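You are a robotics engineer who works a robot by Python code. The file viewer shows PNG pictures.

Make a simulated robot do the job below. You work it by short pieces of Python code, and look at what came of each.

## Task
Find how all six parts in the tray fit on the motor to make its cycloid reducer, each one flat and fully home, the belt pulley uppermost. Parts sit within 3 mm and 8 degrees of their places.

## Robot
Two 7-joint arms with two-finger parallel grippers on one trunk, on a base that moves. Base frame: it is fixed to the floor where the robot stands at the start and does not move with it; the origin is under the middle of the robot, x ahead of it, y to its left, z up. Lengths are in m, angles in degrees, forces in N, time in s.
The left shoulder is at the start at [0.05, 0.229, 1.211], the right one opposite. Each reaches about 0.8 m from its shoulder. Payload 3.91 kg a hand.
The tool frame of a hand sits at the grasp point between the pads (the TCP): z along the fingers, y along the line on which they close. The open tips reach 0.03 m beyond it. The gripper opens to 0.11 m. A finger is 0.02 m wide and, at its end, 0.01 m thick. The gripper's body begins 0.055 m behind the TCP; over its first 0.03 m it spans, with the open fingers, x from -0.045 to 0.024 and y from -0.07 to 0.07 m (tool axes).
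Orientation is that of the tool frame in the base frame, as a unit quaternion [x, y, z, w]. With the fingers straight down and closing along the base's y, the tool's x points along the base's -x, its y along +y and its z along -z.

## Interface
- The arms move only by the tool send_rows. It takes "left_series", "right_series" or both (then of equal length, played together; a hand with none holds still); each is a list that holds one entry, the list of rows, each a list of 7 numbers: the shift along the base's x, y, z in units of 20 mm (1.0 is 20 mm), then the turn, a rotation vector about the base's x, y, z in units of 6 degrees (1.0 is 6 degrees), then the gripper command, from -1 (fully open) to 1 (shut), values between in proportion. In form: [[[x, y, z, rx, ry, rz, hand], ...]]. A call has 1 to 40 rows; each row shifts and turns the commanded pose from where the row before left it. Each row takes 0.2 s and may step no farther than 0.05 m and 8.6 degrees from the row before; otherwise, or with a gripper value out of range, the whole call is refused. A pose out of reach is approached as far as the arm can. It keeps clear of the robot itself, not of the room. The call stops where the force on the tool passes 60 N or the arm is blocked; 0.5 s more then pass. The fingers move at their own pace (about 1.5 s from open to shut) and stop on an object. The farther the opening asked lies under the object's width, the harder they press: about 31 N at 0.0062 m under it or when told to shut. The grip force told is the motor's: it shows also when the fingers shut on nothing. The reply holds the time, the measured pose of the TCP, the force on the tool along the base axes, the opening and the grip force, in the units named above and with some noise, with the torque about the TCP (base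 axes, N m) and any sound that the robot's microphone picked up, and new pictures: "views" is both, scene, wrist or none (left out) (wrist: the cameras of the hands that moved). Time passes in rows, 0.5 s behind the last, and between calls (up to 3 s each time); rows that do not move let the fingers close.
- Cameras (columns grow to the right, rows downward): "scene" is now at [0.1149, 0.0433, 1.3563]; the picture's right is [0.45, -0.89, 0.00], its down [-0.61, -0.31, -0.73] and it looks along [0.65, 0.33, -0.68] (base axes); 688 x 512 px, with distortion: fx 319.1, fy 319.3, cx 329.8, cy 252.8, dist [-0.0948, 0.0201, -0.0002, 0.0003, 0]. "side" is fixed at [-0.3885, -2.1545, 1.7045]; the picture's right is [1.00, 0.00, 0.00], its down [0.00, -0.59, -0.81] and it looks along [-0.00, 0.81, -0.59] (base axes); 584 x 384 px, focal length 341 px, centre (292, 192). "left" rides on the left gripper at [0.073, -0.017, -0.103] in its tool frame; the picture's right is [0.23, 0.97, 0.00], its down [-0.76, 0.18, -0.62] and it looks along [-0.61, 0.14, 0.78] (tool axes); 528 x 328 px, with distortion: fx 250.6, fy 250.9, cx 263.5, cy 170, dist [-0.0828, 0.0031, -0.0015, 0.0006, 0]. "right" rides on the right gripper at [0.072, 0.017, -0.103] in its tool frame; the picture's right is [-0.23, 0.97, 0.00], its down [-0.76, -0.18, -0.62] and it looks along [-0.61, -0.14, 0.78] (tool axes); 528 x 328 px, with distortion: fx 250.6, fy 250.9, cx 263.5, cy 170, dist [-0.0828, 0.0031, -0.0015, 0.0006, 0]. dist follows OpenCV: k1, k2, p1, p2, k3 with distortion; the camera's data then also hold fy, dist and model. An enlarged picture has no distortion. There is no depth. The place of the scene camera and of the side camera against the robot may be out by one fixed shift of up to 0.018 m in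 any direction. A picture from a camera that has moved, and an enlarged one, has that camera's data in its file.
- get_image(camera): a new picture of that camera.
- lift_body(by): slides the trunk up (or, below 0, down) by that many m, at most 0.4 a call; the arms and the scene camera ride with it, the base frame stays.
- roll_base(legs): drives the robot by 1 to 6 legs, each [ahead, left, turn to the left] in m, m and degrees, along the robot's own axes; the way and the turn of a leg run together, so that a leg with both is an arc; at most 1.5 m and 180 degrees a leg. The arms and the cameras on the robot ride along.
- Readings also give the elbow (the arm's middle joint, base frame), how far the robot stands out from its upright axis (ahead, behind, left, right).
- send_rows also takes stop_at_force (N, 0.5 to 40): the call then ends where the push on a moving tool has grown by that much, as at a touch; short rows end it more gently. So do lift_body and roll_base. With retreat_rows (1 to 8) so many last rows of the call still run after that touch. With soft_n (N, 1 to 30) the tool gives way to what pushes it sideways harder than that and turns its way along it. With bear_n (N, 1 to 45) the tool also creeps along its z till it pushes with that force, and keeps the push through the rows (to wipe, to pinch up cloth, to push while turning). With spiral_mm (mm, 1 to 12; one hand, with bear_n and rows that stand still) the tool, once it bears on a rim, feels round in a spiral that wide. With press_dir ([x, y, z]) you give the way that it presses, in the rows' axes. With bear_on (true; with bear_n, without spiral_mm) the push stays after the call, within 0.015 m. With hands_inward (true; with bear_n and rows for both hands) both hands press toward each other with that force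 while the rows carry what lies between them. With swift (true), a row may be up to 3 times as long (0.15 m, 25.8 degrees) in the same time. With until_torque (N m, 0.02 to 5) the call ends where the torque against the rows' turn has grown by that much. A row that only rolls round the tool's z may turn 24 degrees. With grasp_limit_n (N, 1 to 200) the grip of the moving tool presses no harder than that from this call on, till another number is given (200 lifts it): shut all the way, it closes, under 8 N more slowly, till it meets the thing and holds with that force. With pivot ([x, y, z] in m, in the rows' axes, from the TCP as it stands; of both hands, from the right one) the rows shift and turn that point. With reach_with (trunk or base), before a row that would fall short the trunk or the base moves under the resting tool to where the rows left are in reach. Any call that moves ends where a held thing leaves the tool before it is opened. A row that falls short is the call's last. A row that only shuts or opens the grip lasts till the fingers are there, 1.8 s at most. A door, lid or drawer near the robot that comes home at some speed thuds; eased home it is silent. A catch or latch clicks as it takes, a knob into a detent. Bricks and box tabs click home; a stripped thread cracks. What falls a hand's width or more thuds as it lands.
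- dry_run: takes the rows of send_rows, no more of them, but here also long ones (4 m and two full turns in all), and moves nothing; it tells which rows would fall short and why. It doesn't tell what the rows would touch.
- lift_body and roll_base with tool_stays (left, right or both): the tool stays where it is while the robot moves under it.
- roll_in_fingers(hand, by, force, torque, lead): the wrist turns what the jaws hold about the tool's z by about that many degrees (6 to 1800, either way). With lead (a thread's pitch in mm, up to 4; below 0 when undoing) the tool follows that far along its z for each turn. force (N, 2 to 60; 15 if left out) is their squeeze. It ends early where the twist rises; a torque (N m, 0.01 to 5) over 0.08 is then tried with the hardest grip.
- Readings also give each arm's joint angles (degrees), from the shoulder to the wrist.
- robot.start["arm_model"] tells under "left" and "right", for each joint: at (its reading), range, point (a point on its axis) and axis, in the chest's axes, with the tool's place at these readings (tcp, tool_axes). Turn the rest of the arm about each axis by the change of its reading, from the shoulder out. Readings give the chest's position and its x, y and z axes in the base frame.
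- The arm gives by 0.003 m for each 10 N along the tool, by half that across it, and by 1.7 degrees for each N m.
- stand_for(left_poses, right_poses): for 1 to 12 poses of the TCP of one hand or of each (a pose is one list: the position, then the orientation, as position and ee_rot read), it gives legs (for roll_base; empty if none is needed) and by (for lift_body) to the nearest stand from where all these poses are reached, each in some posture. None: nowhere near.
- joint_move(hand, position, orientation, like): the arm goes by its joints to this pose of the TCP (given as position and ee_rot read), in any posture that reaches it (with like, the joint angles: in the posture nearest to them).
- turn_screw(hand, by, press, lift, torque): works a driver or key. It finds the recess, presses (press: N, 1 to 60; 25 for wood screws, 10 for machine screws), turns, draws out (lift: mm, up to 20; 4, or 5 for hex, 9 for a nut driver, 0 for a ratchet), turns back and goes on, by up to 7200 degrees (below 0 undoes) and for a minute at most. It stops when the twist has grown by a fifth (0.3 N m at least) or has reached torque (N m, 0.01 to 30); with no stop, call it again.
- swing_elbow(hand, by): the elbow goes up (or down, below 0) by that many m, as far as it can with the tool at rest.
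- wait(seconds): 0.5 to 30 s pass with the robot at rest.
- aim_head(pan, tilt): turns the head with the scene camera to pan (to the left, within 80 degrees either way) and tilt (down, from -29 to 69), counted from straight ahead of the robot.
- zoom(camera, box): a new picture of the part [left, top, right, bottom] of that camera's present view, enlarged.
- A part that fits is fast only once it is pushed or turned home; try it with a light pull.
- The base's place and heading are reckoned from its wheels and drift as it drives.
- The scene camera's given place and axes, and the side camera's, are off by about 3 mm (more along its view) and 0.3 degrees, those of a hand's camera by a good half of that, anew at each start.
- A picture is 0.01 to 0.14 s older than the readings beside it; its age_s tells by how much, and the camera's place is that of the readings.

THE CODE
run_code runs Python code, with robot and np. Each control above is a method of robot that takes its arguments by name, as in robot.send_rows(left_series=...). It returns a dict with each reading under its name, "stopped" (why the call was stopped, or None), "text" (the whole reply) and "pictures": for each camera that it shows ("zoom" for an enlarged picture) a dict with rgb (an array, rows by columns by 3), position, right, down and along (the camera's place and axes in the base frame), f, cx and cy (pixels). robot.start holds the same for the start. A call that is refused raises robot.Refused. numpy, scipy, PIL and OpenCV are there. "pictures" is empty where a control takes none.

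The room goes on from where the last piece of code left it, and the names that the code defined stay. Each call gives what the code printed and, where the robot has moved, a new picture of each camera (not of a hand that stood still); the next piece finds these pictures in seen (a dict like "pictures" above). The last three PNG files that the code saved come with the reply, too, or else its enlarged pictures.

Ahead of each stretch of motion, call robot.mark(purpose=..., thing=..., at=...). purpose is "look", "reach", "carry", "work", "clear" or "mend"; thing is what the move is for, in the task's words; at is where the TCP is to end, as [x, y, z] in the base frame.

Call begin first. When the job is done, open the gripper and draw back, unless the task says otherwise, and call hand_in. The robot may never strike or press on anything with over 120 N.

Request:
begin()

```text
The code runs in /workdir/runs/start0.
time: 0.0
left_position: [0.2333, 0.3451, 1.2014]
left_ee_rot: [-0.001, 1.0, 0.0, 0.001]
left_force: [0.2, 0.3, 0.0]
left_torque: [-0.01, 0.01, -0.01]
left_finger_gap: 0.1101
left_gripper_force: 0.1
left_joint angles: [35.5, 117.4, -4.0, 132.6, 129.7, -97.8, 35.7]
left_elbow: [-0.0176, 0.5079, 1.338]
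right_position: [0.2858, 0.0324, 1.2268]
right_ee_rot: [0.0, 1.0, 0.001, 0.0]
right_force: [-0.7, 0.4, 0.0]
right_torque: [0.0, 0.01, -0.01]
right_finger_gap: 0.11
right_gripper_force: 0.1
right_joint angles: [109.9, 7.2, -69.1, 103.8, -64.1, 106.5, -75.8]
right_elbow: [0.3376, -0.2493, 1.3228]
trunk travel left (down, up): [-0.431, 0.072]
robot x, y, heading: [-0.0026, -0.0003, -0.2]
stands out: [0.404, 0.295, 0.579, 0.309]
chest position: [-0.0001, -0.0001, 1.2105]
chest axes: [[1.0, 0.0, 0.0], [0.0, 1.0, 0.0], [0.0, 0.0, 1.0]]
head pan, tilt: [26.9, 43.1]
at 0 s; pictures: scene, right, left, side
```

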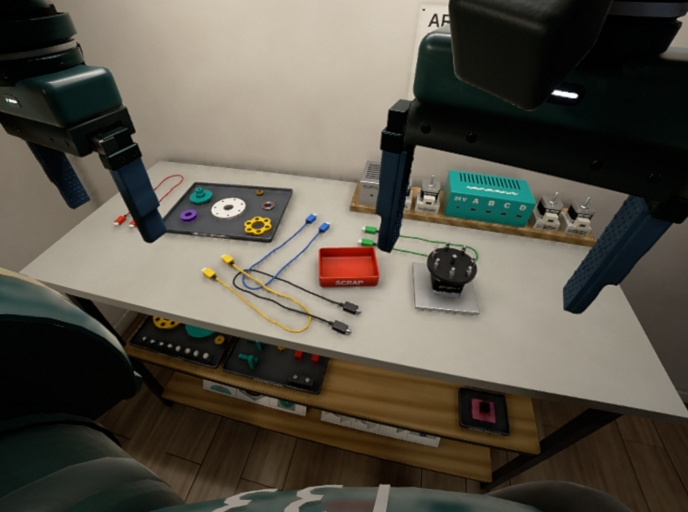

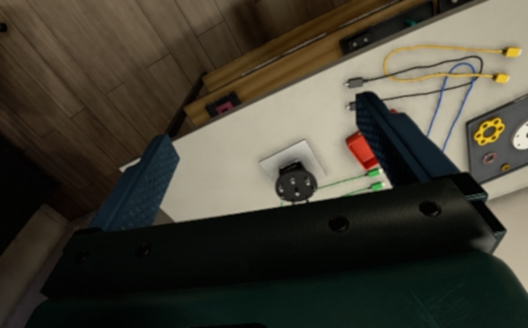

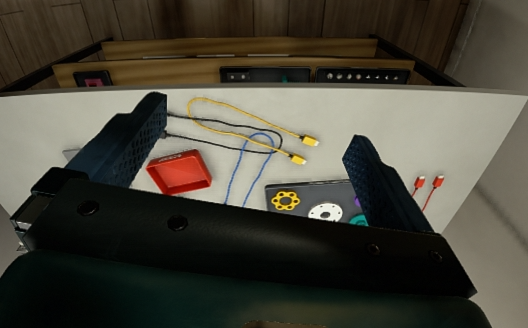

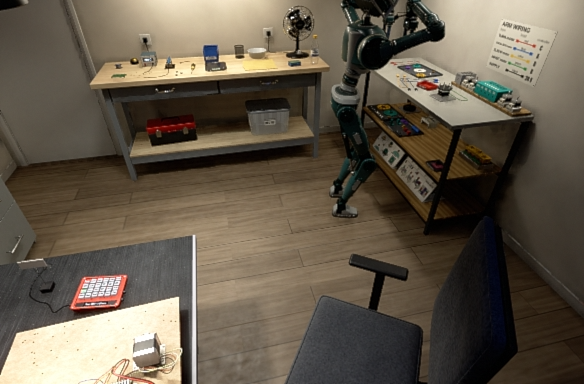

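```python
from PIL import Image
import cv2, json
print(robot.start.keys())
def save(p,name):
    Image.fromarray(p['rgb']).save(name)
z1=robot.zoom(camera='scene',box=[160,165,300,255])
print(z1['text'])
p=z1['pictures']['zoom']; print({k:v for k,v in p.items() if k!='rgb'}, p['rgb'].shape)
save(p,'z1.png')
z2=robot.zoom(camera='scene',box=[400,235,500,320])
save(z2['pictures']['zoom'],'z2.png')
print(robot.start['arm_model'])
for k,v in robot.start['pictures'].items(): print(k,{a:b for a,b in v.items() if a!='rgb'})
```

```text
dict_keys(['stopped', 'text', 'time', 'left_position', 'left_ee_rot', 'left_force', 'left_torque', 'left_finger_gap', 'left_gripper_force', 'left_joint angles', 'left_elbow', 'right_position', 'right_ee_rot', 'right_force', 'right_torque', 'right_finger_gap', 'right_gripper_force', 'right_joint angles', 'right_elbow', 'trunk travel left (down, up)', 'robot x, y, heading', 'stands out', 'chest position', 'chest axes', 'head pan, tilt', 'pictures', 'arm_model'])
4.72 times; it has an f, cx and cy of its own
{'position': array([0.1149, 0.0433, 1.3563]), 'right': array([ 0.4523, -0.8919,  0.    ]), 'down': array([-0.6095, -0.3091, -0.73  ]), 'along': array([ 0.6511,  0.3302, -0.6834]), 'f': 1504.8, 'cx': 828.6, 'cy': 463.5, 'age_s': 0.124} (510, 688, 3)
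{'left': {'at': [35.55, 117.36, -4.04, 132.62, 129.67, -97.75, 35.72], 'range': [[-66.0, 170.0], [-23.0, 147.0], [-147.0, 147.0], [2.0, 144.0], [-164.0, 164.0], [-115.0, 115.0], [-172.0, 172.0]], 'point': [[0.05, 0.1646, 0.0], [0.05, 0.229, 0.0], [0.0252, 0.3116, 0.0348], [-0.0159, 0.505, 0.1265], [0.069, 0.463, 0.1522], [0.2332, 0.3452, 0.18], [0.2333, 0.3452, 0.125]], 'axis': [[0.0, -1.0, 0.0], [0.8137, 0.0, 0.5813], [0.2672, -0.8881, -0.374], [0.4577, 0.4585, -0.7618], [-0.8049, 0.5775, -0.1361], [-0.5828, -0.8126, -0.0012], [-0.0017, -0.0003, 1.0]], 'slides': [False, False, False, False, False, False, False], 'tcp': [0.2335, 0.3453, -0.01], 'tool_axes': [[-1.0, -0.0011, -0.0017], [-0.0011, 1.0, 0.0003], [0.0017, 0.0003, -1.0]]}, 'right': {'at': [109.94, 7.2, -69.07, 103.84, -64.11, 106.49, -75.85], 'range': [[-66.0, 170.0], [-23.0, 147.0], [-147.0, 147.0], [2.0, 144.0], [-164.0, 164.0], [-115.0, 115.0], [-172.0, 172.0]], 'point': [[0.05, -0.1646, 0.0], [0.05, -0.229, 0.0], [0.1367, -0.2407, 0.0315], [0.3389, -0.2493, 0.1124], [0.3344, -0.1581, 0.148], [0.2866, 0.0316, 0.2059], [0.2866, 0.0316, 0.1509]], 'axis': [[0.0, -1.0, 0.0], [0.341, 0.0, -0.9401], [0.9326, -0.1253, 0.3383], [-0.3606, -0.3544, 0.8628], [-0.2345, 0.9297, 0.2839], [-0.9696, -0.2447, 0.0004], [-0.0004, 0.0, -1.0]], 'slides': [False, False, False, False, False, False, False], 'tcp': [0.2865, 0.0316, 0.0159], 'tool_axes': [[-1.0, -0.0001, 0.0004], [-0.0001, 1.0, 0.0], [-0.0004, 0.0, -1.0]]}}
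scene {'position': array([0.1149, 0.0433, 1.3563]), 'right': array([ 0.4523, -0.8919,  0.    ]), 'down': array([-0.6095, -0.3091, -0.73  ]), 'along': array([ 0.6511,  0.3302, -0.6834]), 'f': 319.1, 'cx': 329.8, 'cy': 252.8, 'fy': 319.3, 'dist': array([-0.0948,  0.0201, -0.0002,  0.0003,  0.    ]), 'model': 'radial', 'age_s': 0.124}
right {'position': array([0.2127, 0.049 , 1.3297]), 'right': array([ 2.272e-01,  9.739e-01, -9.000e-04]), 'down': array([ 0.7624, -0.1773,  0.6223]), 'along': array([ 0.6059, -0.142 , -0.7827]), 'f': 250.6, 'cx': 263.5, 'cy': 170.0, 'fy': 250.9, 'dist': array([-0.0828,  0.0031, -0.0015,  0.0006,  0.    ]), 'model': 'radial', 'age_s': 0.119}
left {'position': array([0.1602, 0.3292, 1.3018]), 'right': array([-2.288e-01,  9.735e-01, -2.000e-04]), 'down': array([0.7603, 0.1788, 0.6245]), 'along': array([ 0.6081,  0.1428, -0.781 ]), 'f': 250.6, 'cx': 263.5, 'cy': 170.0, 'fy': 250.9, 'dist': array([-0.0828,  0.0031, -0.0015,  0.0006,  0.    ]), 'model': 'radial', 'age_s': 0.108}
side {'position': array([-0.3885, -2.1545,  1.7045]), 'right': array([1.    , 0.0023, 0.    ]), 'down': array([ 0.0014, -0.5924, -0.8056]), 'along': array([-0.0018,  0.8056, -0.5924]), 'f': 341.2, 'cx': 292.0, 'cy': 192.0, 'age_s': 0.117}
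at 0 s; pictures: z1.png, z2.png
```

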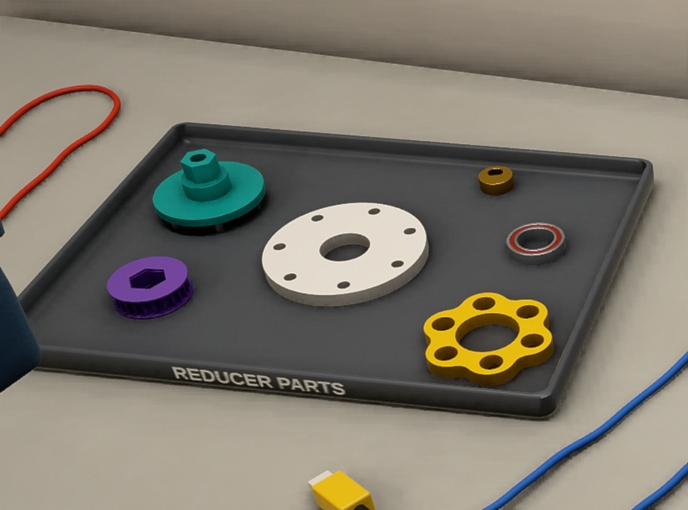

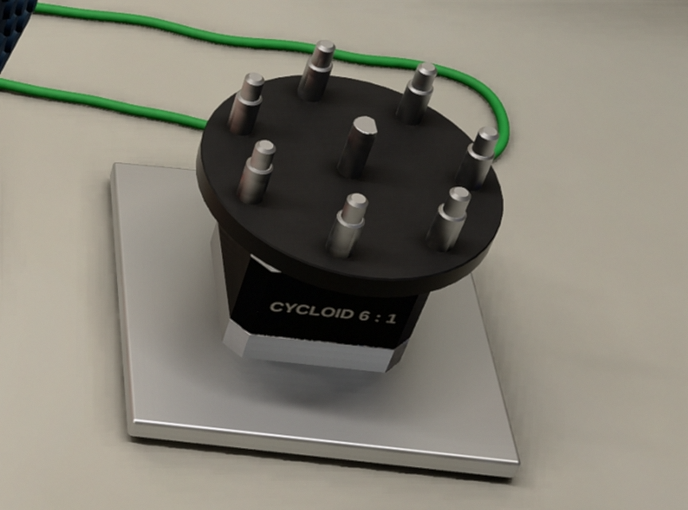

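```python
Z={}
def zoom(cam,box,name=None):
    z=robot.zoom(camera=cam,box=box); p=z['pictures']['zoom']
    if name: save(p,name+'.png'); Z[name]=p
    return p
zoom('scene',[240,180,290,220],'a')
zoom('scene',[175,182,230,226],'b')
zoom('scene',[425,242,480,284],'c')
for k in 'abc': print({a:b for a,b in Z[k].items() if a!='rgb'})
```

```text
{'position': array([0.1149, 0.0433, 1.3563]), 'right': array([ 0.4523, -0.8919,  0.    ]), 'down': array([-0.6095, -0.3091, -0.73  ]), 'along': array([ 0.6511,  0.3302, -0.6834]), 'f': 3979.3, 'cx': 1159.6, 'cy': 918.9, 'age_s': 0.124}
{'position': array([0.1149, 0.0433, 1.3563]), 'right': array([ 0.4523, -0.8919,  0.    ]), 'down': array([-0.6095, -0.3091, -0.73  ]), 'along': array([ 0.6511,  0.3302, -0.6834]), 'f': 3563.4, 'cx': 1795.0, 'cy': 811.3, 'age_s': 0.124}
{'position': array([0.1149, 0.0433, 1.3563]), 'right': array([ 0.4523, -0.8919,  0.    ]), 'down': array([-0.6095, -0.3091, -0.73  ]), 'along': array([ 0.6511,  0.3302, -0.6834]), 'f': 3788.6, 'cx': -1136.7, 'cy': 130.9, 'age_s': 0.124}
at 0 s; pictures: a.png, b.png, c.png
```

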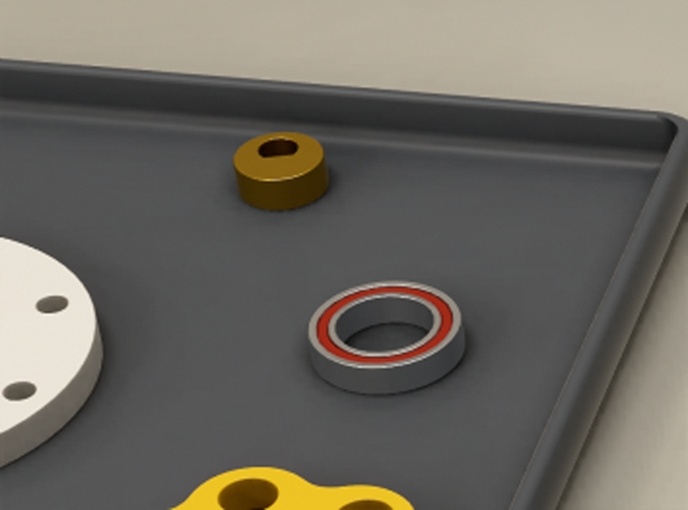

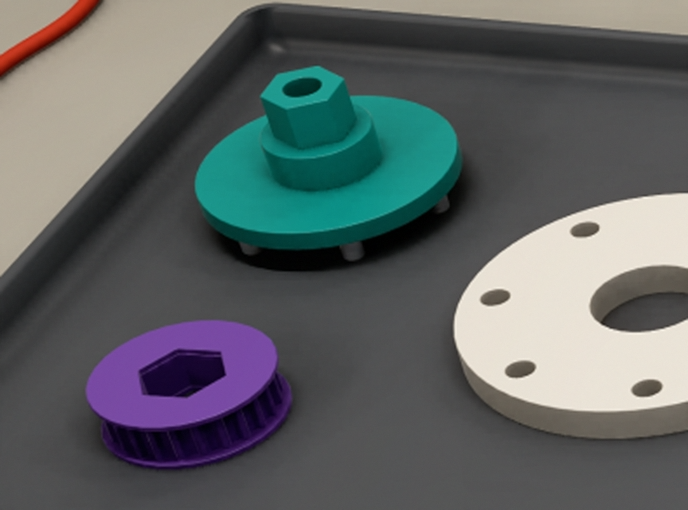

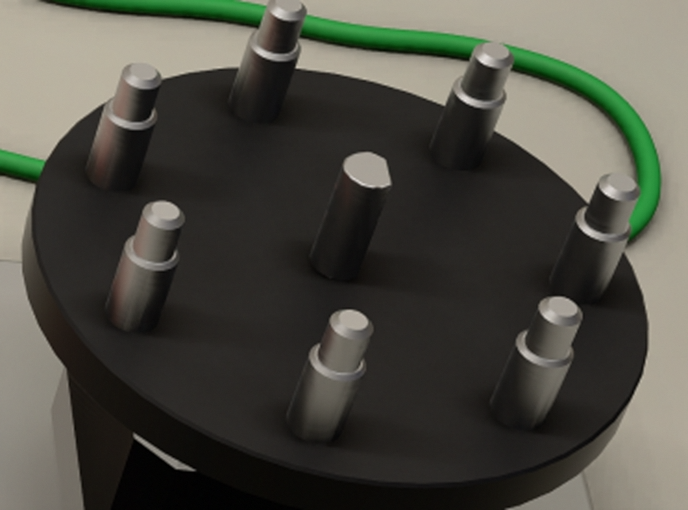

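```python
zoom('right',[266,160,326,208],'r_m')
zoom('left',[262,175,372,235],'l_t')
zoom('right',[462,105,528,185],'r_t')
for k in ['r_m','l_t','r_t']: print({a:b for a,b in Z[k].items() if a!='rgb'},Z[k]['rgb'].shape)
```

```text
{'position': array([0.2127, 0.049 , 1.3297]), 'right': array([ 2.272e-01,  9.739e-01, -9.000e-04]), 'down': array([ 0.7624, -0.1773,  0.6223]), 'along': array([ 0.6059, -0.142 , -0.7827]), 'f': 1705.2, 'cx': 41.4, 'cy': 68.2, 'age_s': 0.119} (328, 528, 3)
{'position': array([0.1602, 0.3292, 1.3018]), 'right': array([-2.288e-01,  9.735e-01, -2.000e-04]), 'down': array([0.7603, 0.1788, 0.6245]), 'along': array([ 0.6081,  0.1428, -0.781 ]), 'f': 1176.4, 'cx': 7.0, 'cy': -3.8, 'age_s': 0.108} (328, 528, 3)
{'position': array([0.2127, 0.049 , 1.3297]), 'right': array([ 2.272e-01,  9.739e-01, -9.000e-04]), 'down': array([ 0.7624, -0.1773,  0.6223]), 'along': array([ 0.6059, -0.142 , -0.7827]), 'f': 912.4, 'cx': -662.7, 'cy': 264.7, 'age_s': 0.119} (328, 528, 3)
at 0 s; pictures: r_m.png, l_t.png, r_t.png
```

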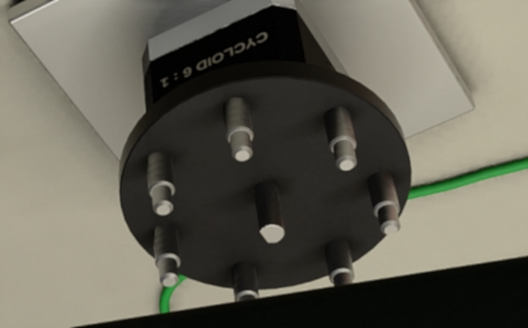

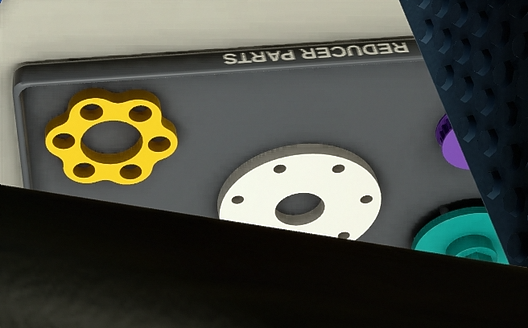

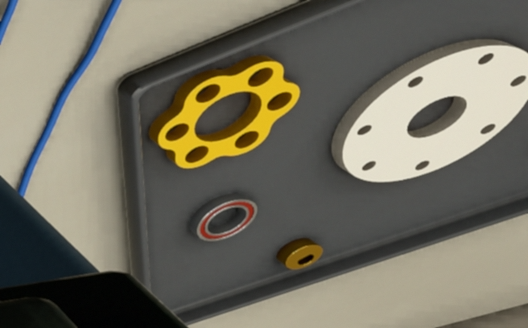

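```python
from scipy.spatial.transform import Rotation as Rot
from scipy.optimize import least_squares
np.set_printoptions(precision=4,suppress=True,linewidth=160)
Z['z1']=z1['pictures']['zoom'];Z['z2']=z2['pictures']['zoom']
def camR(p):
    M=np.array([p['right'],p['down'],p['along']],float).T
    U,S,Vt=np.linalg.svd(M); return U@Vt
def ray(p,uv):
    u,v=uv
    x=(u-p['cx'])/p['f']; y=(v-p['cy'])/p.get('fy',p['f'])
    if 'dist' in p:
        K=np.array([[p['f'],0,p['cx']],[0,p.get('fy',p['f']),p['cy']],[0,0,1]])
        x,y=cv2.undistortPointsIter(np.array([[[u,v]]],float),K,np.array(p['dist']),None,None,(3,50,1e-9))[0,0]
    d=camR(p)@np.array([x,y,1.]); return np.array(p['position'],float),d/np.linalg.norm(d)
def onz(p,uv,z):
    o,d=ray(p,uv); return o+d*(z-o[2])/d[2]
def proj(p,X):
    X=np.atleast_2d(X).astype(float); c=(X-np.array(p['position']))@camR(p)
    x=c[:,0]/c[:,2]; y=c[:,1]/c[:,2]
    if 'dist' in p:
        k1,k2,p1,p2,k3=p['dist']; r2=x*x+y*y; s=1+k1*r2+k2*r2**2+k3*r2**3
        x,y=x*s+2*p1*x*y+p2*(r2+2*x*x), y*s+p1*(r2+2*y*y)+2*p2*x*y
    return np.stack([p['cx']+p['f']*x,p['cy']+p.get('fy',p['f'])*y],1)
def tri(obs):
    A=np.zeros((3,3));b=np.zeros(3);rs=[]
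    for p,uv in obs:
        o,d=ray(p,uv);M=np.eye(3)-np.outer(d,d);A+=M;b+=M@o;rs.append((o,M))
    X=np.linalg.solve(A,b); return X,np.array([np.linalg.norm(M@(X-o)) for o,M in rs])
print('cover',tri([(Z['z1'],(345,247)),(Z['l_t'],(300,210)),(Z['r_t'],(437,116))]))
print('disc',tri([(Z['z1'],(488,332)),(Z['l_t'],(111,142)),(Z['r_t'],(228,117))]))
print('bearing',tri([(Z['z1'],(536,238)),(Z['r_t'],(226,219))]))
print('cam',tri([(Z['z1'],(496,175)),(Z['r_t'],(304,257))]))
print('shaft',tri([(Z['c'],(367,170)),(Z['r_m'],(272,234))]))
print('pin',tri([(Z['c'],(351,322)),(Z['r_m'],(242,154))]))
print('pin',tri([(Z['c'],(163,213)),(Z['r_m'],(347,164))]))
print('pin',tri([(Z['c'],(560,309)),(Z['r_m'],(162,209))]))
```

```text
cover (array([0.6073, 0.5984, 0.871 ]), array([0.0047, 0.0019, 0.0028]))
disc (array([0.5811, 0.4826, 0.8705]), array([0.0051, 0.0023, 0.0029]))
bearing (array([0.6039, 0.4537, 0.9266]), array([0.0009, 0.0009]))
cam (array([0.648 , 0.511 , 0.9218]), array([0.0008, 0.0008]))
shaft (array([0.5248, 0.0334, 1.0126]), array([0.0035, 0.0035]))
pin (array([0.4977, 0.0299, 1.0107]), array([0.0037, 0.0037]))
pin (array([0.5038, 0.0552, 1.0137]), array([0.0033, 0.0033]))
pin (array([0.514 , 0.0066, 1.0086]), array([0.0038, 0.0038]))
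at 0 s; pictures: none, as the robot has not moved
```

```python
print('cover',tri([(Z['l_t'],(300,210)),(Z['r_t'],(437,116))]))
print('disc',tri([(Z['l_t'],(111,142)),(Z['r_t'],(228,117))]))
zoom('side',[380,50,470,110],'s1')
zoom('left',[140,90,330,200],'l2')
zoom('right',[335,30,528,150],'r2')
```

```text
cover (array([0.6041, 0.5983, 0.8715]), array([0.0003, 0.0003]))
disc (array([0.5774, 0.4827, 0.8715]), array([0.0001, 0.0001]))
at 0 s; pictures: s1.png, l2.png, r2.png
```

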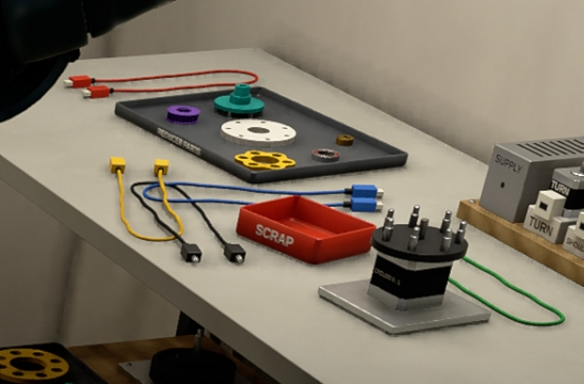

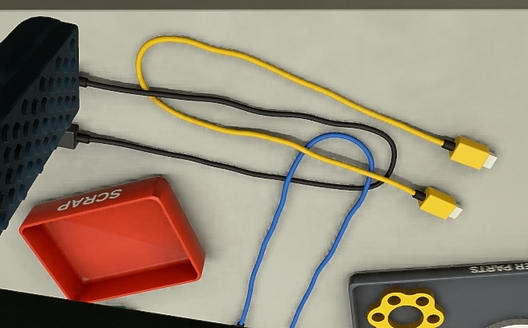

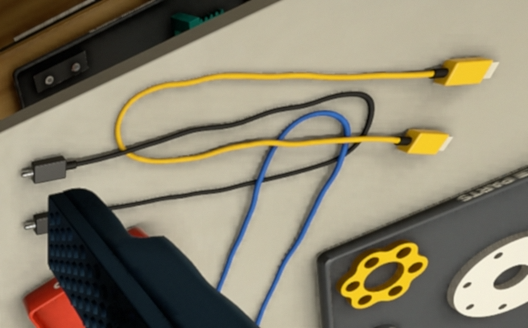

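```python
zoom('side',[420,72,462,106],'s2')
zoom('scene',[190,235,390,345],'z3')
zoom('side',[394,58,446,84],'s3')
```

```text
at 0 s; pictures: s2.png, z3.png, s3.png
```

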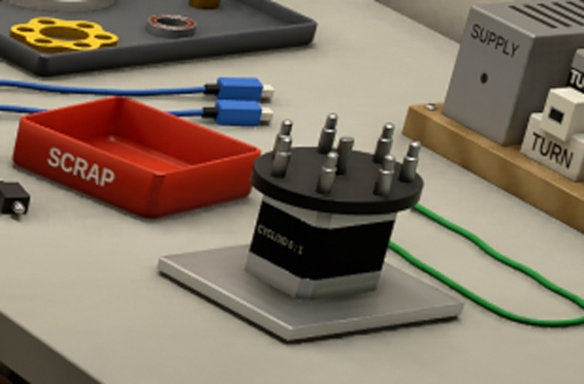

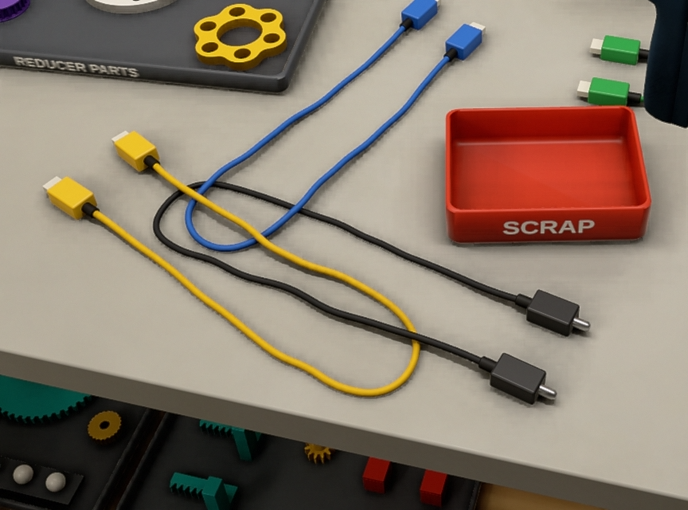

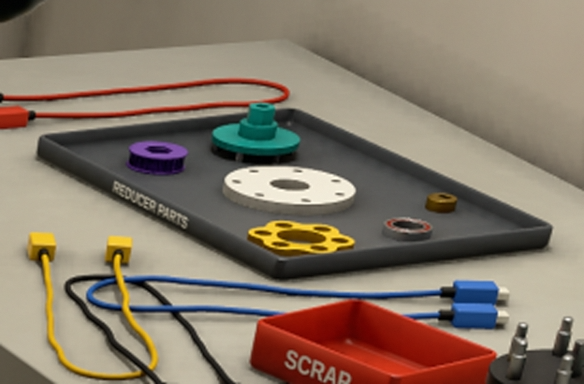

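```python
obs={
'cover':[('z1',(345,247)),('l_t',(300,210)),('r_t',(437,116)),('s3',(290,184))],
'disc':[('z1',(488,332)),('l_t',(111,142)),('r_t',(228,117)),('s3',(302,235))],
'bearing':[('z1',(536,238)),('r_t',(226,219)),('s3',(408,224))],
'cam':[('z1',(496,175)),('r_t',(304,257)),('s3',(441,197))],
'shaft':[('c',(367,170)),('r_m',(272,234)),('s2',(347,140))],
'y1':[('z3',(72,192)),('l2',(473,153)),('r2',(469,74)),('s3',(42,237))],
'y2':[('z3',(135,145)),('l2',(440,204)),('r2',(429,143)),('s3',(119,241))],
'hub':[('b',(302,86)),('s3',(262,104))],
'pulley':[('b',(182,373)),('s3',(157,149))],
'plateL':[('z2',(134,423)),('r_m',(420,-0))][:1]+[('s2',(159,258))],
'bp':[('z3',(518,374)),('r2',(50,170))],
}
cams={'z1':'scene','z2':'scene','z3':'scene','a':'scene','b':'scene','c':'scene','s2':'side','s3':'side'}
names=list(obs)
def sh(k,ds,dd):
    p=dict(Z[k]);c=cams.get(k)
    if c=='scene': p['position']=p['position']+ds
    if c=='side': p['position']=p['position']+dd
    return p
def res(x):
    ds,dd=x[:3],x[3:6];r=[]
    for i,n in enumerate(names):
        X=x[6+3*i:9+3*i]
        for k,uv in obs[n]:
            p=sh(k,ds,dd); o,d=ray(p,uv); e=(X-o)-d*((X-o)@d); r+=list(e*1000*(0.3 if k[0]=='s' else 1))
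    r+=list(ds*1000/20)+list(dd*1000/40)
    return np.array(r)
x0=np.concatenate([np.zeros(6)]+[tri([(Z[k],uv) for k,uv in obs[n]])[0] for n in names])
s=least_squares(res,x0); print(s.x[:6],np.abs(s.fun).max())
for i,n in enumerate(names): print(n,s.x[6+3*i:9+3*i])
DS=s.x[:3].copy()
sc=dict(robot.start['pictures']['scene']); sc['position']=sc['position']+DS
for uv in [(22,271),(330,349),(680,415),(160,161)]: print(onz(sc,uv,0.86))
```

```text
[-0.0039  0.007  -0.0057 -0.0111  0.0079 -0.0111] 1.3213862007316612
cover [0.6039 0.5986 0.8712]
disc [0.5773 0.4829 0.8713]
bearing [0.6585 0.5101 0.8699]
cam [0.7016 0.5684 0.8703]
shaft [0.5854 0.0347 0.9519]
y1 [0.4026 0.4838 0.8681]
y2 [0.4512 0.4739 0.8703]
hub [0.6092 0.7026 0.8957]
pulley [0.5298 0.6705 0.8737]
plateL [0.5107 0.0708 0.8687]
bp [0.4016 0.1778 0.8792]
[0.2041 0.8899 0.86  ]
[0.3636 0.1781 0.86  ]
[ 0.4948 -0.3693  0.86  ]
[0.7249 1.0121 0.86  ]
at 0 s; pictures: none, as the robot has not moved
```

```python
def zoom_at(cam,X,half,name,base=None,ds=None):
    # zoom with box centred on world point X
    b=robot.get_image(camera=cam)['pictures'][cam] if base is None else base
    b=dict(b)
    if ds is not None: b['position']=b['position']+ds
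    u,v=proj(b,X)[0]; H,W=b['rgb'].shape[:2]
    hw=half; hh=half*H/W
    u=min(max(u,hw),W-hw); v=min(max(v,hh),H-hh)
    p=robot.zoom(camera=cam,box=[float(u-hw),float(v-hh),float(u+hw),float(v+hh)])['pictures']['zoom']
    p=dict(p); p['raw_position']=np.array(p['position']); p['cam']=cam
    if ds is not None: p['position']=p['position']+ds
    Z[name]=p; return p
def rect(p,c,half,n=800,grid=0):
    # top view; picture up = +x, picture left = +y
    t=(np.arange(n)-(n-1)/2)*2*half/n
    uu,vv=np.meshgrid(t,t)
    X=np.stack([c[0]-vv.ravel(),c[1]-uu.ravel(),np.full(n*n,c[2])],1)
    m=proj(p,X).astype(np.float32).reshape(n,n,2)
    im=cv2.remap(p['rgb'],m[...,0],m[...,1],cv2.INTER_CUBIC)
    return im
P0={n:s.x[6+3*i:9+3*i].copy() for i,n in enumerate(names)}
for n,h in [('cam',14),('bearing',16),('disc',22),('cover',26),('hub',22),('pulley',18)]:
    X=P0[n].copy(); 
    if n=='hub': X[2]-=0.015
    zoom_at('scene',X,h,'A_'+n,ds=DS)
zoom_at('scene',P0['shaft']-[0,0,0.015],34,'A_motor',ds=DS)
zoom_at('scene',P0['shaft'],12,'A_shaft',ds=DS)
zoom_at('right',P0['shaft'],14,'AR_shaft')
zoom_at('right',P0['cam'],14,'AR_cam')
zoom_at('side',P0['hub']-[0,0,0.015],12,'AS_hub',ds=s.x[3:6])
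zoom_at('side',P0['shaft']-[0,0,0.015],12,'AS_motor',ds=s.x[3:6])
im=np.vstack([np.hstack([rect(Z['A_shaft'],P0['shaft'],0.012,450),rect(Z['AR_shaft'],P0['shaft'],0.012,450)]),np.hstack([rect(Z['A_cam'],P0['cam'],0.012,450),rect(Z['AR_cam'],P0['cam'],0.012,450)])])
Image.fromarray(im).save('r1.png')
save(Z['A_motor'],'m.png')
Image.fromarray(np.hstack([Z['AS_hub']['rgb'],Z['AS_motor']['rgb']])).save('sd.png')
```

```text
at 0 s; pictures: r1.png, m.png, sd.png
```

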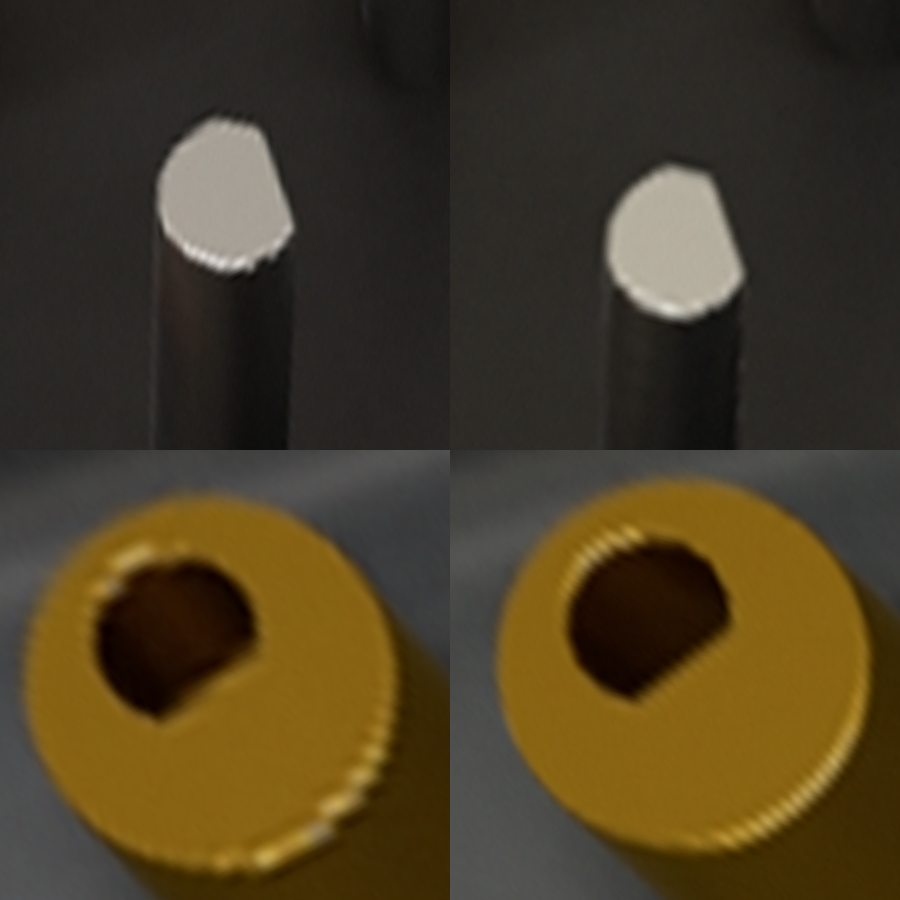

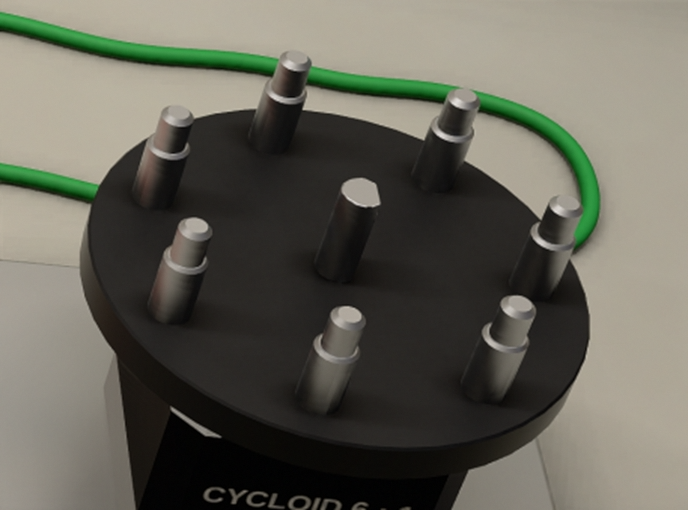

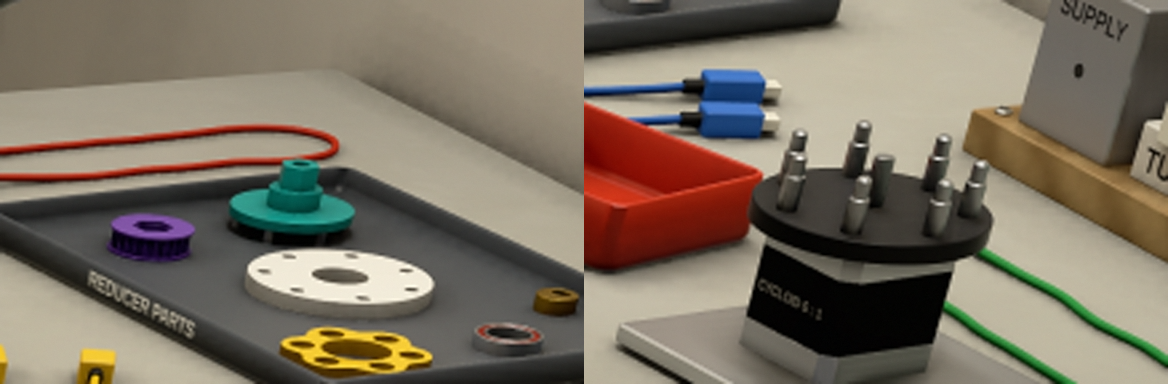

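```python
im=np.vstack([np.hstack([rect(Z['A_disc'],P0['disc'],0.05,500),rect(Z['A_cover'],P0['cover'],0.05,500)]),np.hstack([rect(Z['A_bearing'],P0['bearing'],0.025,500),rect(Z['A_pulley'],P0['pulley'],0.025,500)])])
Image.fromarray(im).save('r1.png')
Image.fromarray(np.hstack([Z['A_hub']['rgb'],Z['A_pulley']['rgb']])).save('r2.png')
p=Z['A_motor']
tops=[(177,112),(295,58),(464,96),(566,204),(518,304),(348,315),(195,226)]
T=np.array([onz(p,t,0.955) for t in tops]); c=T.mean(0); print(c,np.linalg.norm(T-c,axis=1),np.degrees(np.arctan2(T[:,1]-c[1],T[:,0]-c[0])))
def zof(p,xy,uv):
    o,d=ray(p,uv); t=((np.array(xy[:2])-o[:2])@d[:2])/(d[:2]@d[:2]); return o[2]+t*d[2]
print('shaft top',zof(p,c,(361,192)),'base',zof(p,c,(337,267)))
print('shoulder',zof(p,T[5],(336,349)),'base',zof(p,T[5],(317,398)))
zoom('scene',[360,170,440,260],'fing')
```

```text
[0.5854 0.0346 0.955 ] [0.0361 0.0359 0.036  0.0361 0.036  0.036  0.0361] [  82.9764   31.9691  -19.7827  -71.3207 -122.3661 -173.9063  134.6011]
shaft top 0.9530618693269658 base 0.9335922220712992
shoulder 0.9462917005967018 base 0.9332622092295043
at 0 s; pictures: r1.png, r2.png, fing.png
```

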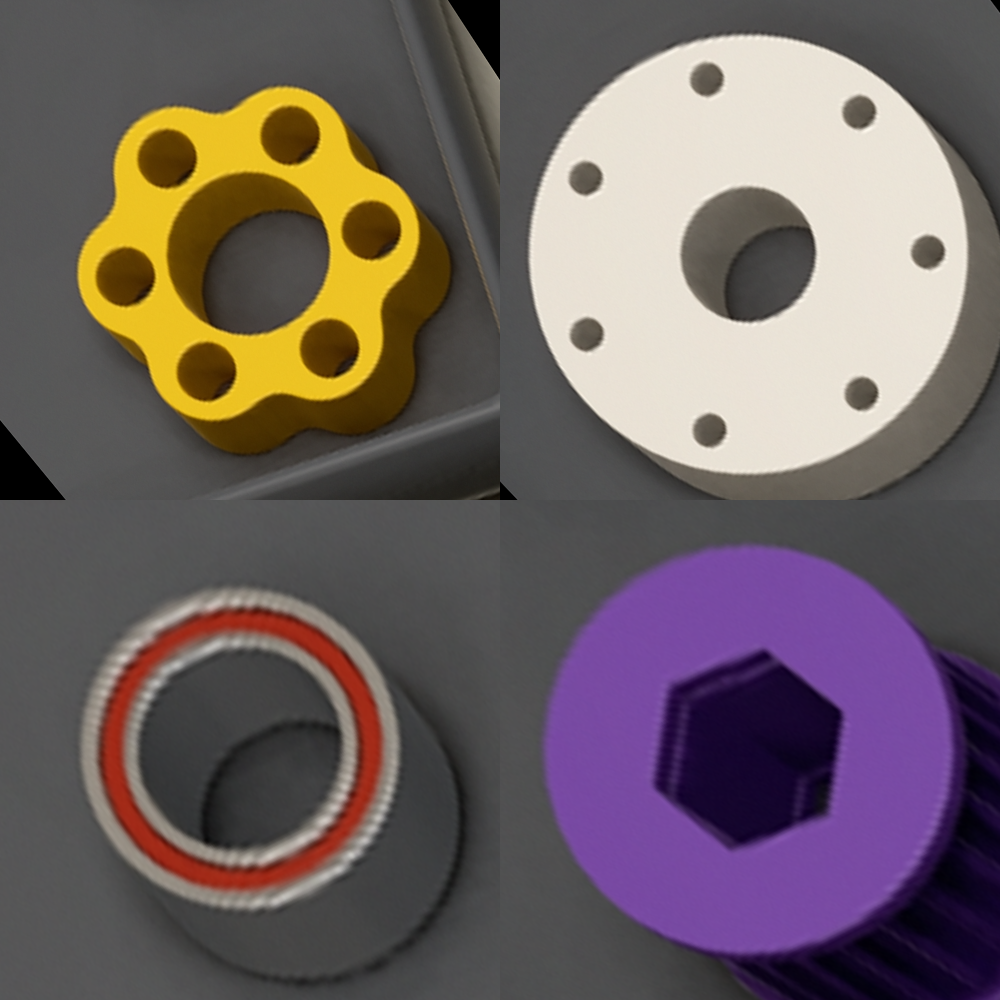

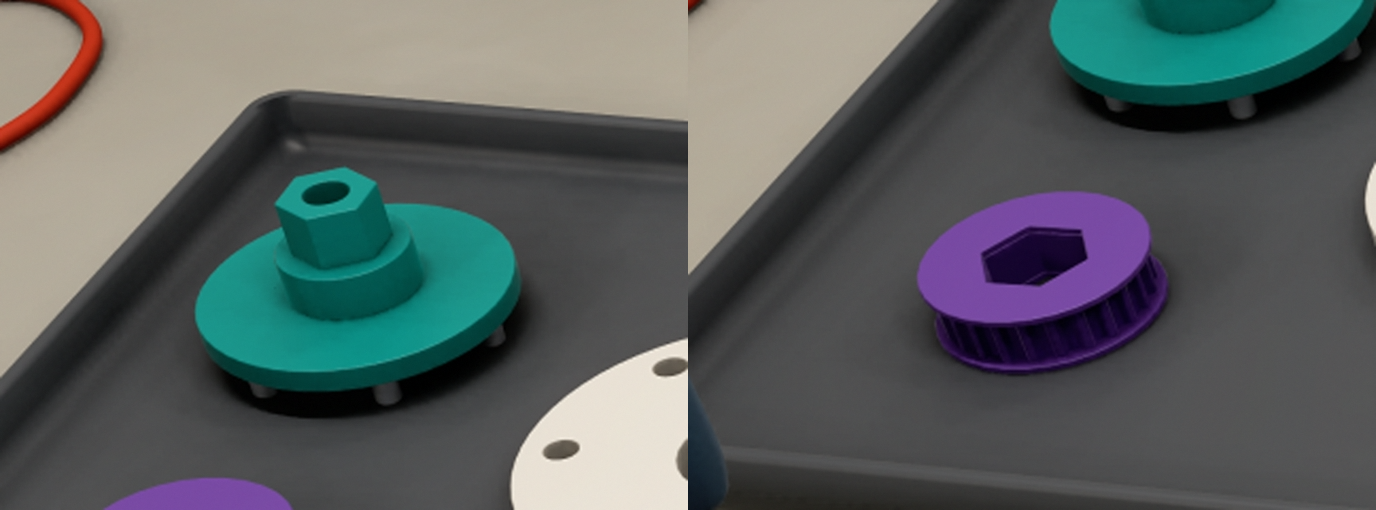

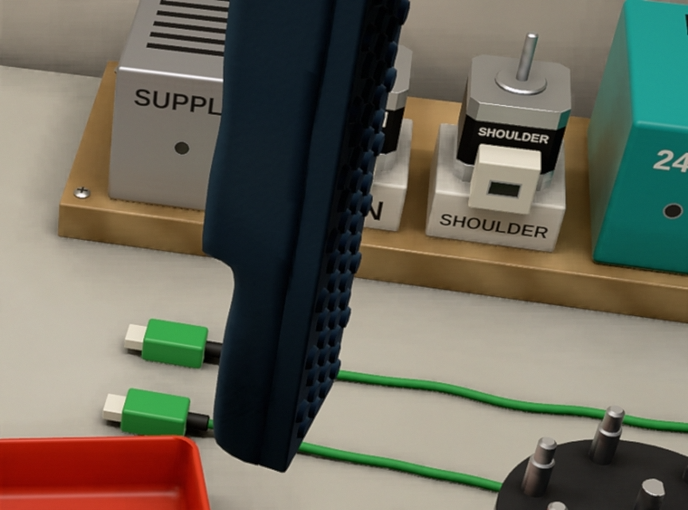

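```python
st=robot.start
def toolT(r,h):
    return np.array(r[h+'_position'],float),Rot.from_quat(r[h+'_ee_rot']).as_matrix()
def rectg(p,c,e1,e2,half,n=600,grid=0.005):
    t=(np.arange(n)-(n-1)/2)*2*half/n
    uu,vv=np.meshgrid(t,t)
    X=np.array(c)+uu.reshape(-1,1)*e1+vv.reshape(-1,1)*e2
    m=proj(p,X).astype(np.float32).reshape(n,n,2)
    im=cv2.remap(p['rgb'],m[...,0],m[...,1],cv2.INTER_CUBIC)
    im=(255*(im/255.)**0.55).astype(np.uint8)
    if grid:
        for k in range(-int(half/grid),int(half/grid)+1):
            q=int(round((n-1)/2+k*grid*n/2/half)); col=(255,0,0) if k==0 else (255,255,0)
            if 0<=q<n: im[q,::4]=col; im[::4,q]=col
    return im
tp,tR=toolT(st,'left')
zoom('left',[50,80,200,200],'lf1'); zoom('left',[320,125,460,240],'lf2')
a=rectg(Z['lf1'],tp+tR@[0,-0.055,0.015],tR[:,0],tR[:,2],0.025)
b=rectg(Z['lf2'],tp+tR@[0,0.055,0.015],tR[:,0],tR[:,2],0.025)
Image.fromarray(np.hstack([a,b])).save('r1.png')
zoom('scene',[20,130,180,250],'lf3')
zoom('scene',[545,220,665,320],'rf3')
import os; os.utime('r1.png')
```

```text
at 0 s; pictures: lf3.png, r1.png, rf3.png
```

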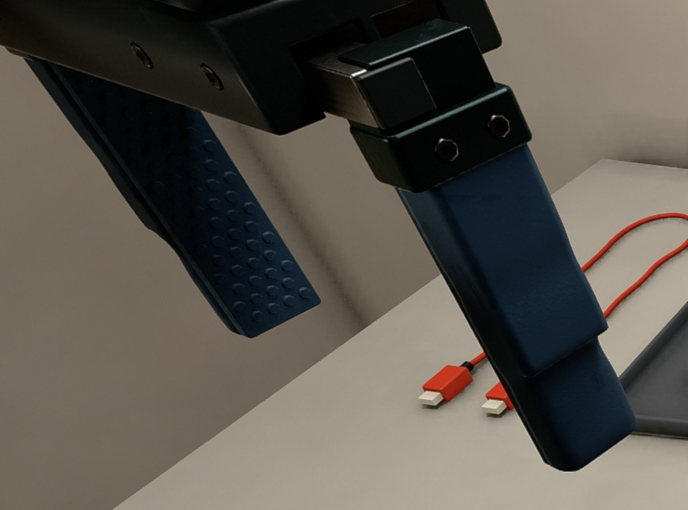

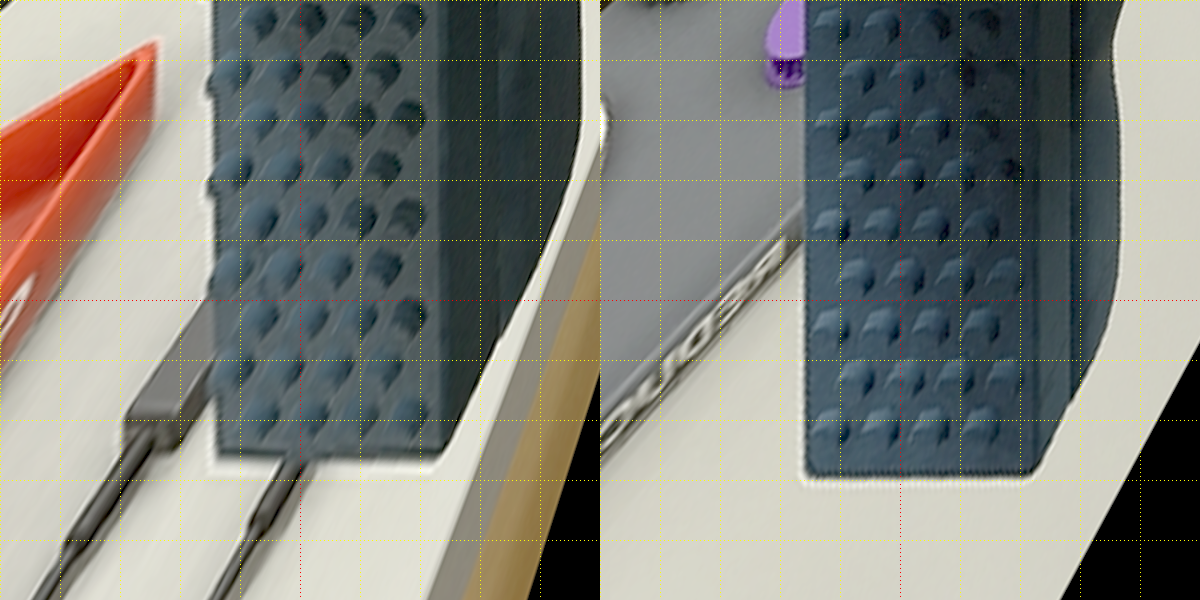

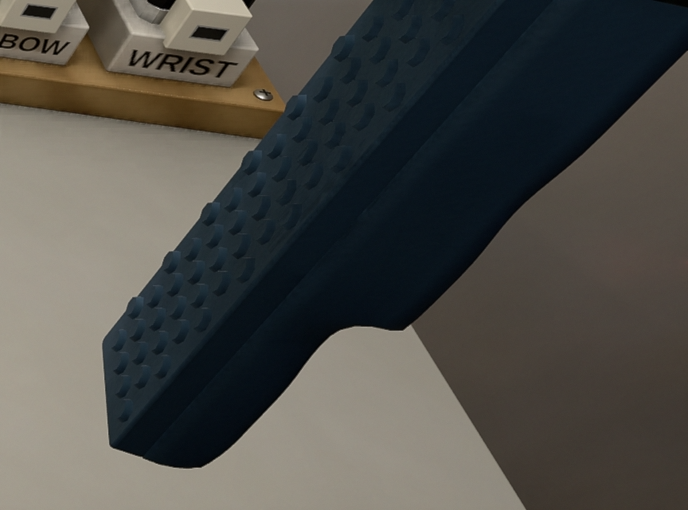

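```python
def Rdown(psi): return Rot.from_euler('z',psi,degrees=True)*Rot.from_quat([0,1,0,0])
def pose(p,psi): return [float(x) for x in p]+[float(x) for x in Rdown(psi).as_quat()]
LP=[pose([0.7016,0.5684,0.894],-57),pose([0.6585,0.510,0.894],20),pose([0.577,0.483,0.894],40),pose([0.609,0.703,0.91],30),pose([0.53,0.67,0.894],30),pose([0.585,0.035,0.964],18),pose([0.585,0.035,1.04],18),pose([0.585,0.035,0.964],-71),pose([0.585,0.035,0.964],109)]
r=robot.stand_for(left_poses=LP); print(r['text'])
zoom('side',[290,40,510,235],'body')
zoom('side',[310,0,480,110],'body2')
```

```text
legs: [[0.075, 0.15, 0.0], [0.0, 0.0, -30.0]]
by: -0.1
at 0 s; pictures: scene, side, body.png, body2.png
```

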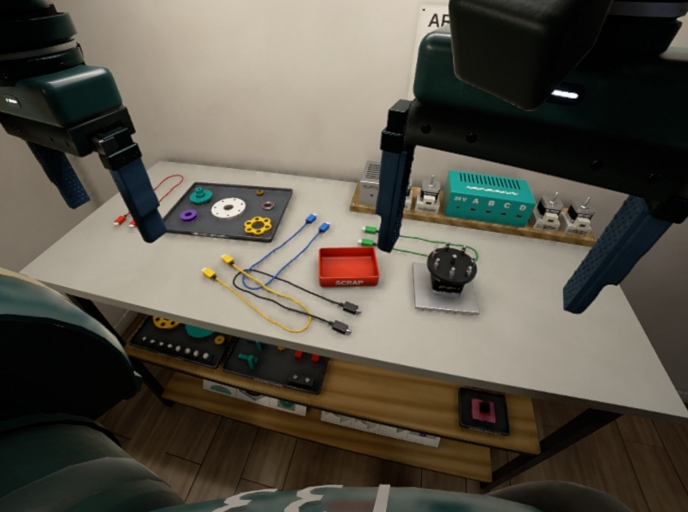

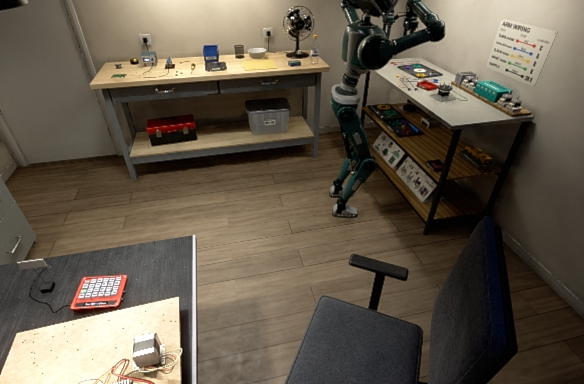

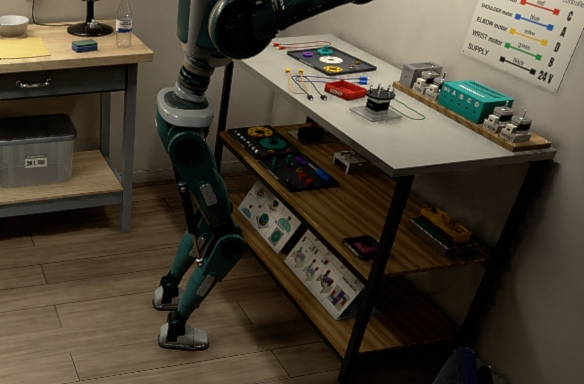

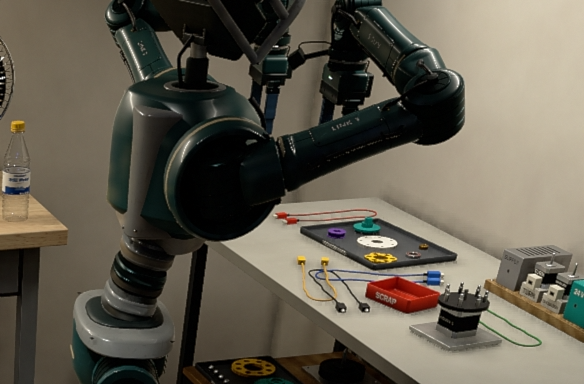

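```python
def ony(p,uv,y):
    o,d=ray(p,uv); return o+d*(y-o[1])/d[1]
print('knee',ony(Z['body'],(247,245),-0.11),'toe',ony(Z['body'],(209,343),-0.11),'hip',ony(Z['body'],(212,125),-0.08), 'chest',ony(Z['body2'],(282,190),-0.16))
# shelf front edges
for uv in [(219,131),(370,275)]: print(uv,[onz(Z['body'],uv,z) for z in (0.45,0.5,0.55)])
zoom('side',[368,130,442,205],'cards')
zoom('scene',[190,365,450,460],'cards2')
```

```text
knee [ 0.2043 -0.11    0.4422] toe [ 0.1211 -0.11   -0.0131] hip [ 0.0337 -0.08    0.8757] chest [ 0.1675 -0.16    1.1892]
(219, 131) [array([0.2723, 0.9109, 0.45  ]), array([0.2459, 0.7888, 0.5   ]), array([0.2196, 0.6666, 0.55  ])]
(370, 275) [array([ 0.5709, -0.3103,  0.45  ]), array([ 0.5327, -0.3838,  0.5   ]), array([ 0.4944, -0.4573,  0.55  ])]
at 0 s; pictures: cards.png, cards2.png
```

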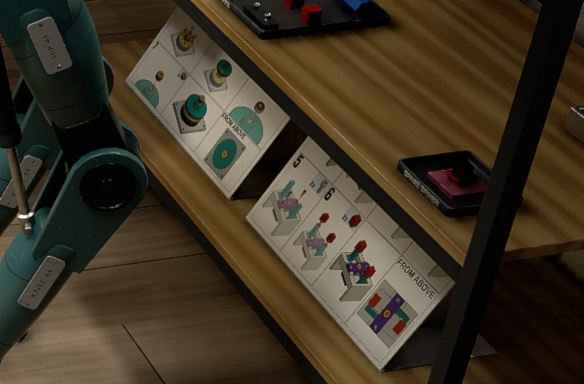

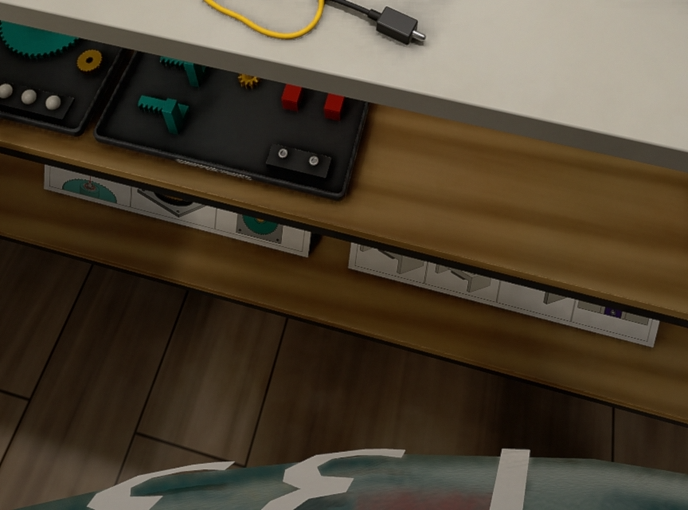

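```python
robot.mark(purpose='reach',thing='eccentric cam in the tray',at=[0.7016,0.5684,0.894])
r=robot.roll_base(legs=[[0.0665,0.1587,-20]])
print(r['text'])
last=r
```

```text
time: 1.9
left_position: [0.4326, 0.3848, 1.1989]
left_ee_rot: [0.178, 0.984, 0.0, 0.001]
left_force: [0.1, -0.1, -0.1]
left_torque: [0.03, 0.03, -0.01]
left_finger_gap: 0.1101
left_gripper_force: 0.1
left_joint angles: [35.5, 117.4, -4.0, 132.6, 129.7, -97.8, 35.7]
left_elbow: [0.2555, 0.6214, 1.3353]
right_position: [0.3726, 0.0721, 1.2263]
right_ee_rot: [0.178, 0.984, 0.0, -0.001]
right_force: [0.2, 0.9, 1.1]
right_torque: [0.0, -0.01, 0.04]
right_finger_gap: 0.11
right_gripper_force: 0.0
right_joint angles: [109.9, 7.2, -69.1, 103.8, -64.1, 106.5, -75.9]
right_elbow: [0.3238, -0.2091, 1.3226]
trunk travel left (down, up): [-0.431, 0.072]
robot x, y, heading: [0.0938, 0.1451, -20.6]
stands out: [0.405, 0.295, 0.58, 0.309]
chest position: [0.0918, 0.1422, 1.2104]
chest axes: [[0.9366, -0.3503, -0.0005], [0.3503, 0.9366, -0.0008], [0.0008, 0.0006, 1.0]]
head pan, tilt: [26.9, 43.1]
at 2 s; pictures: scene, right, left, side
```

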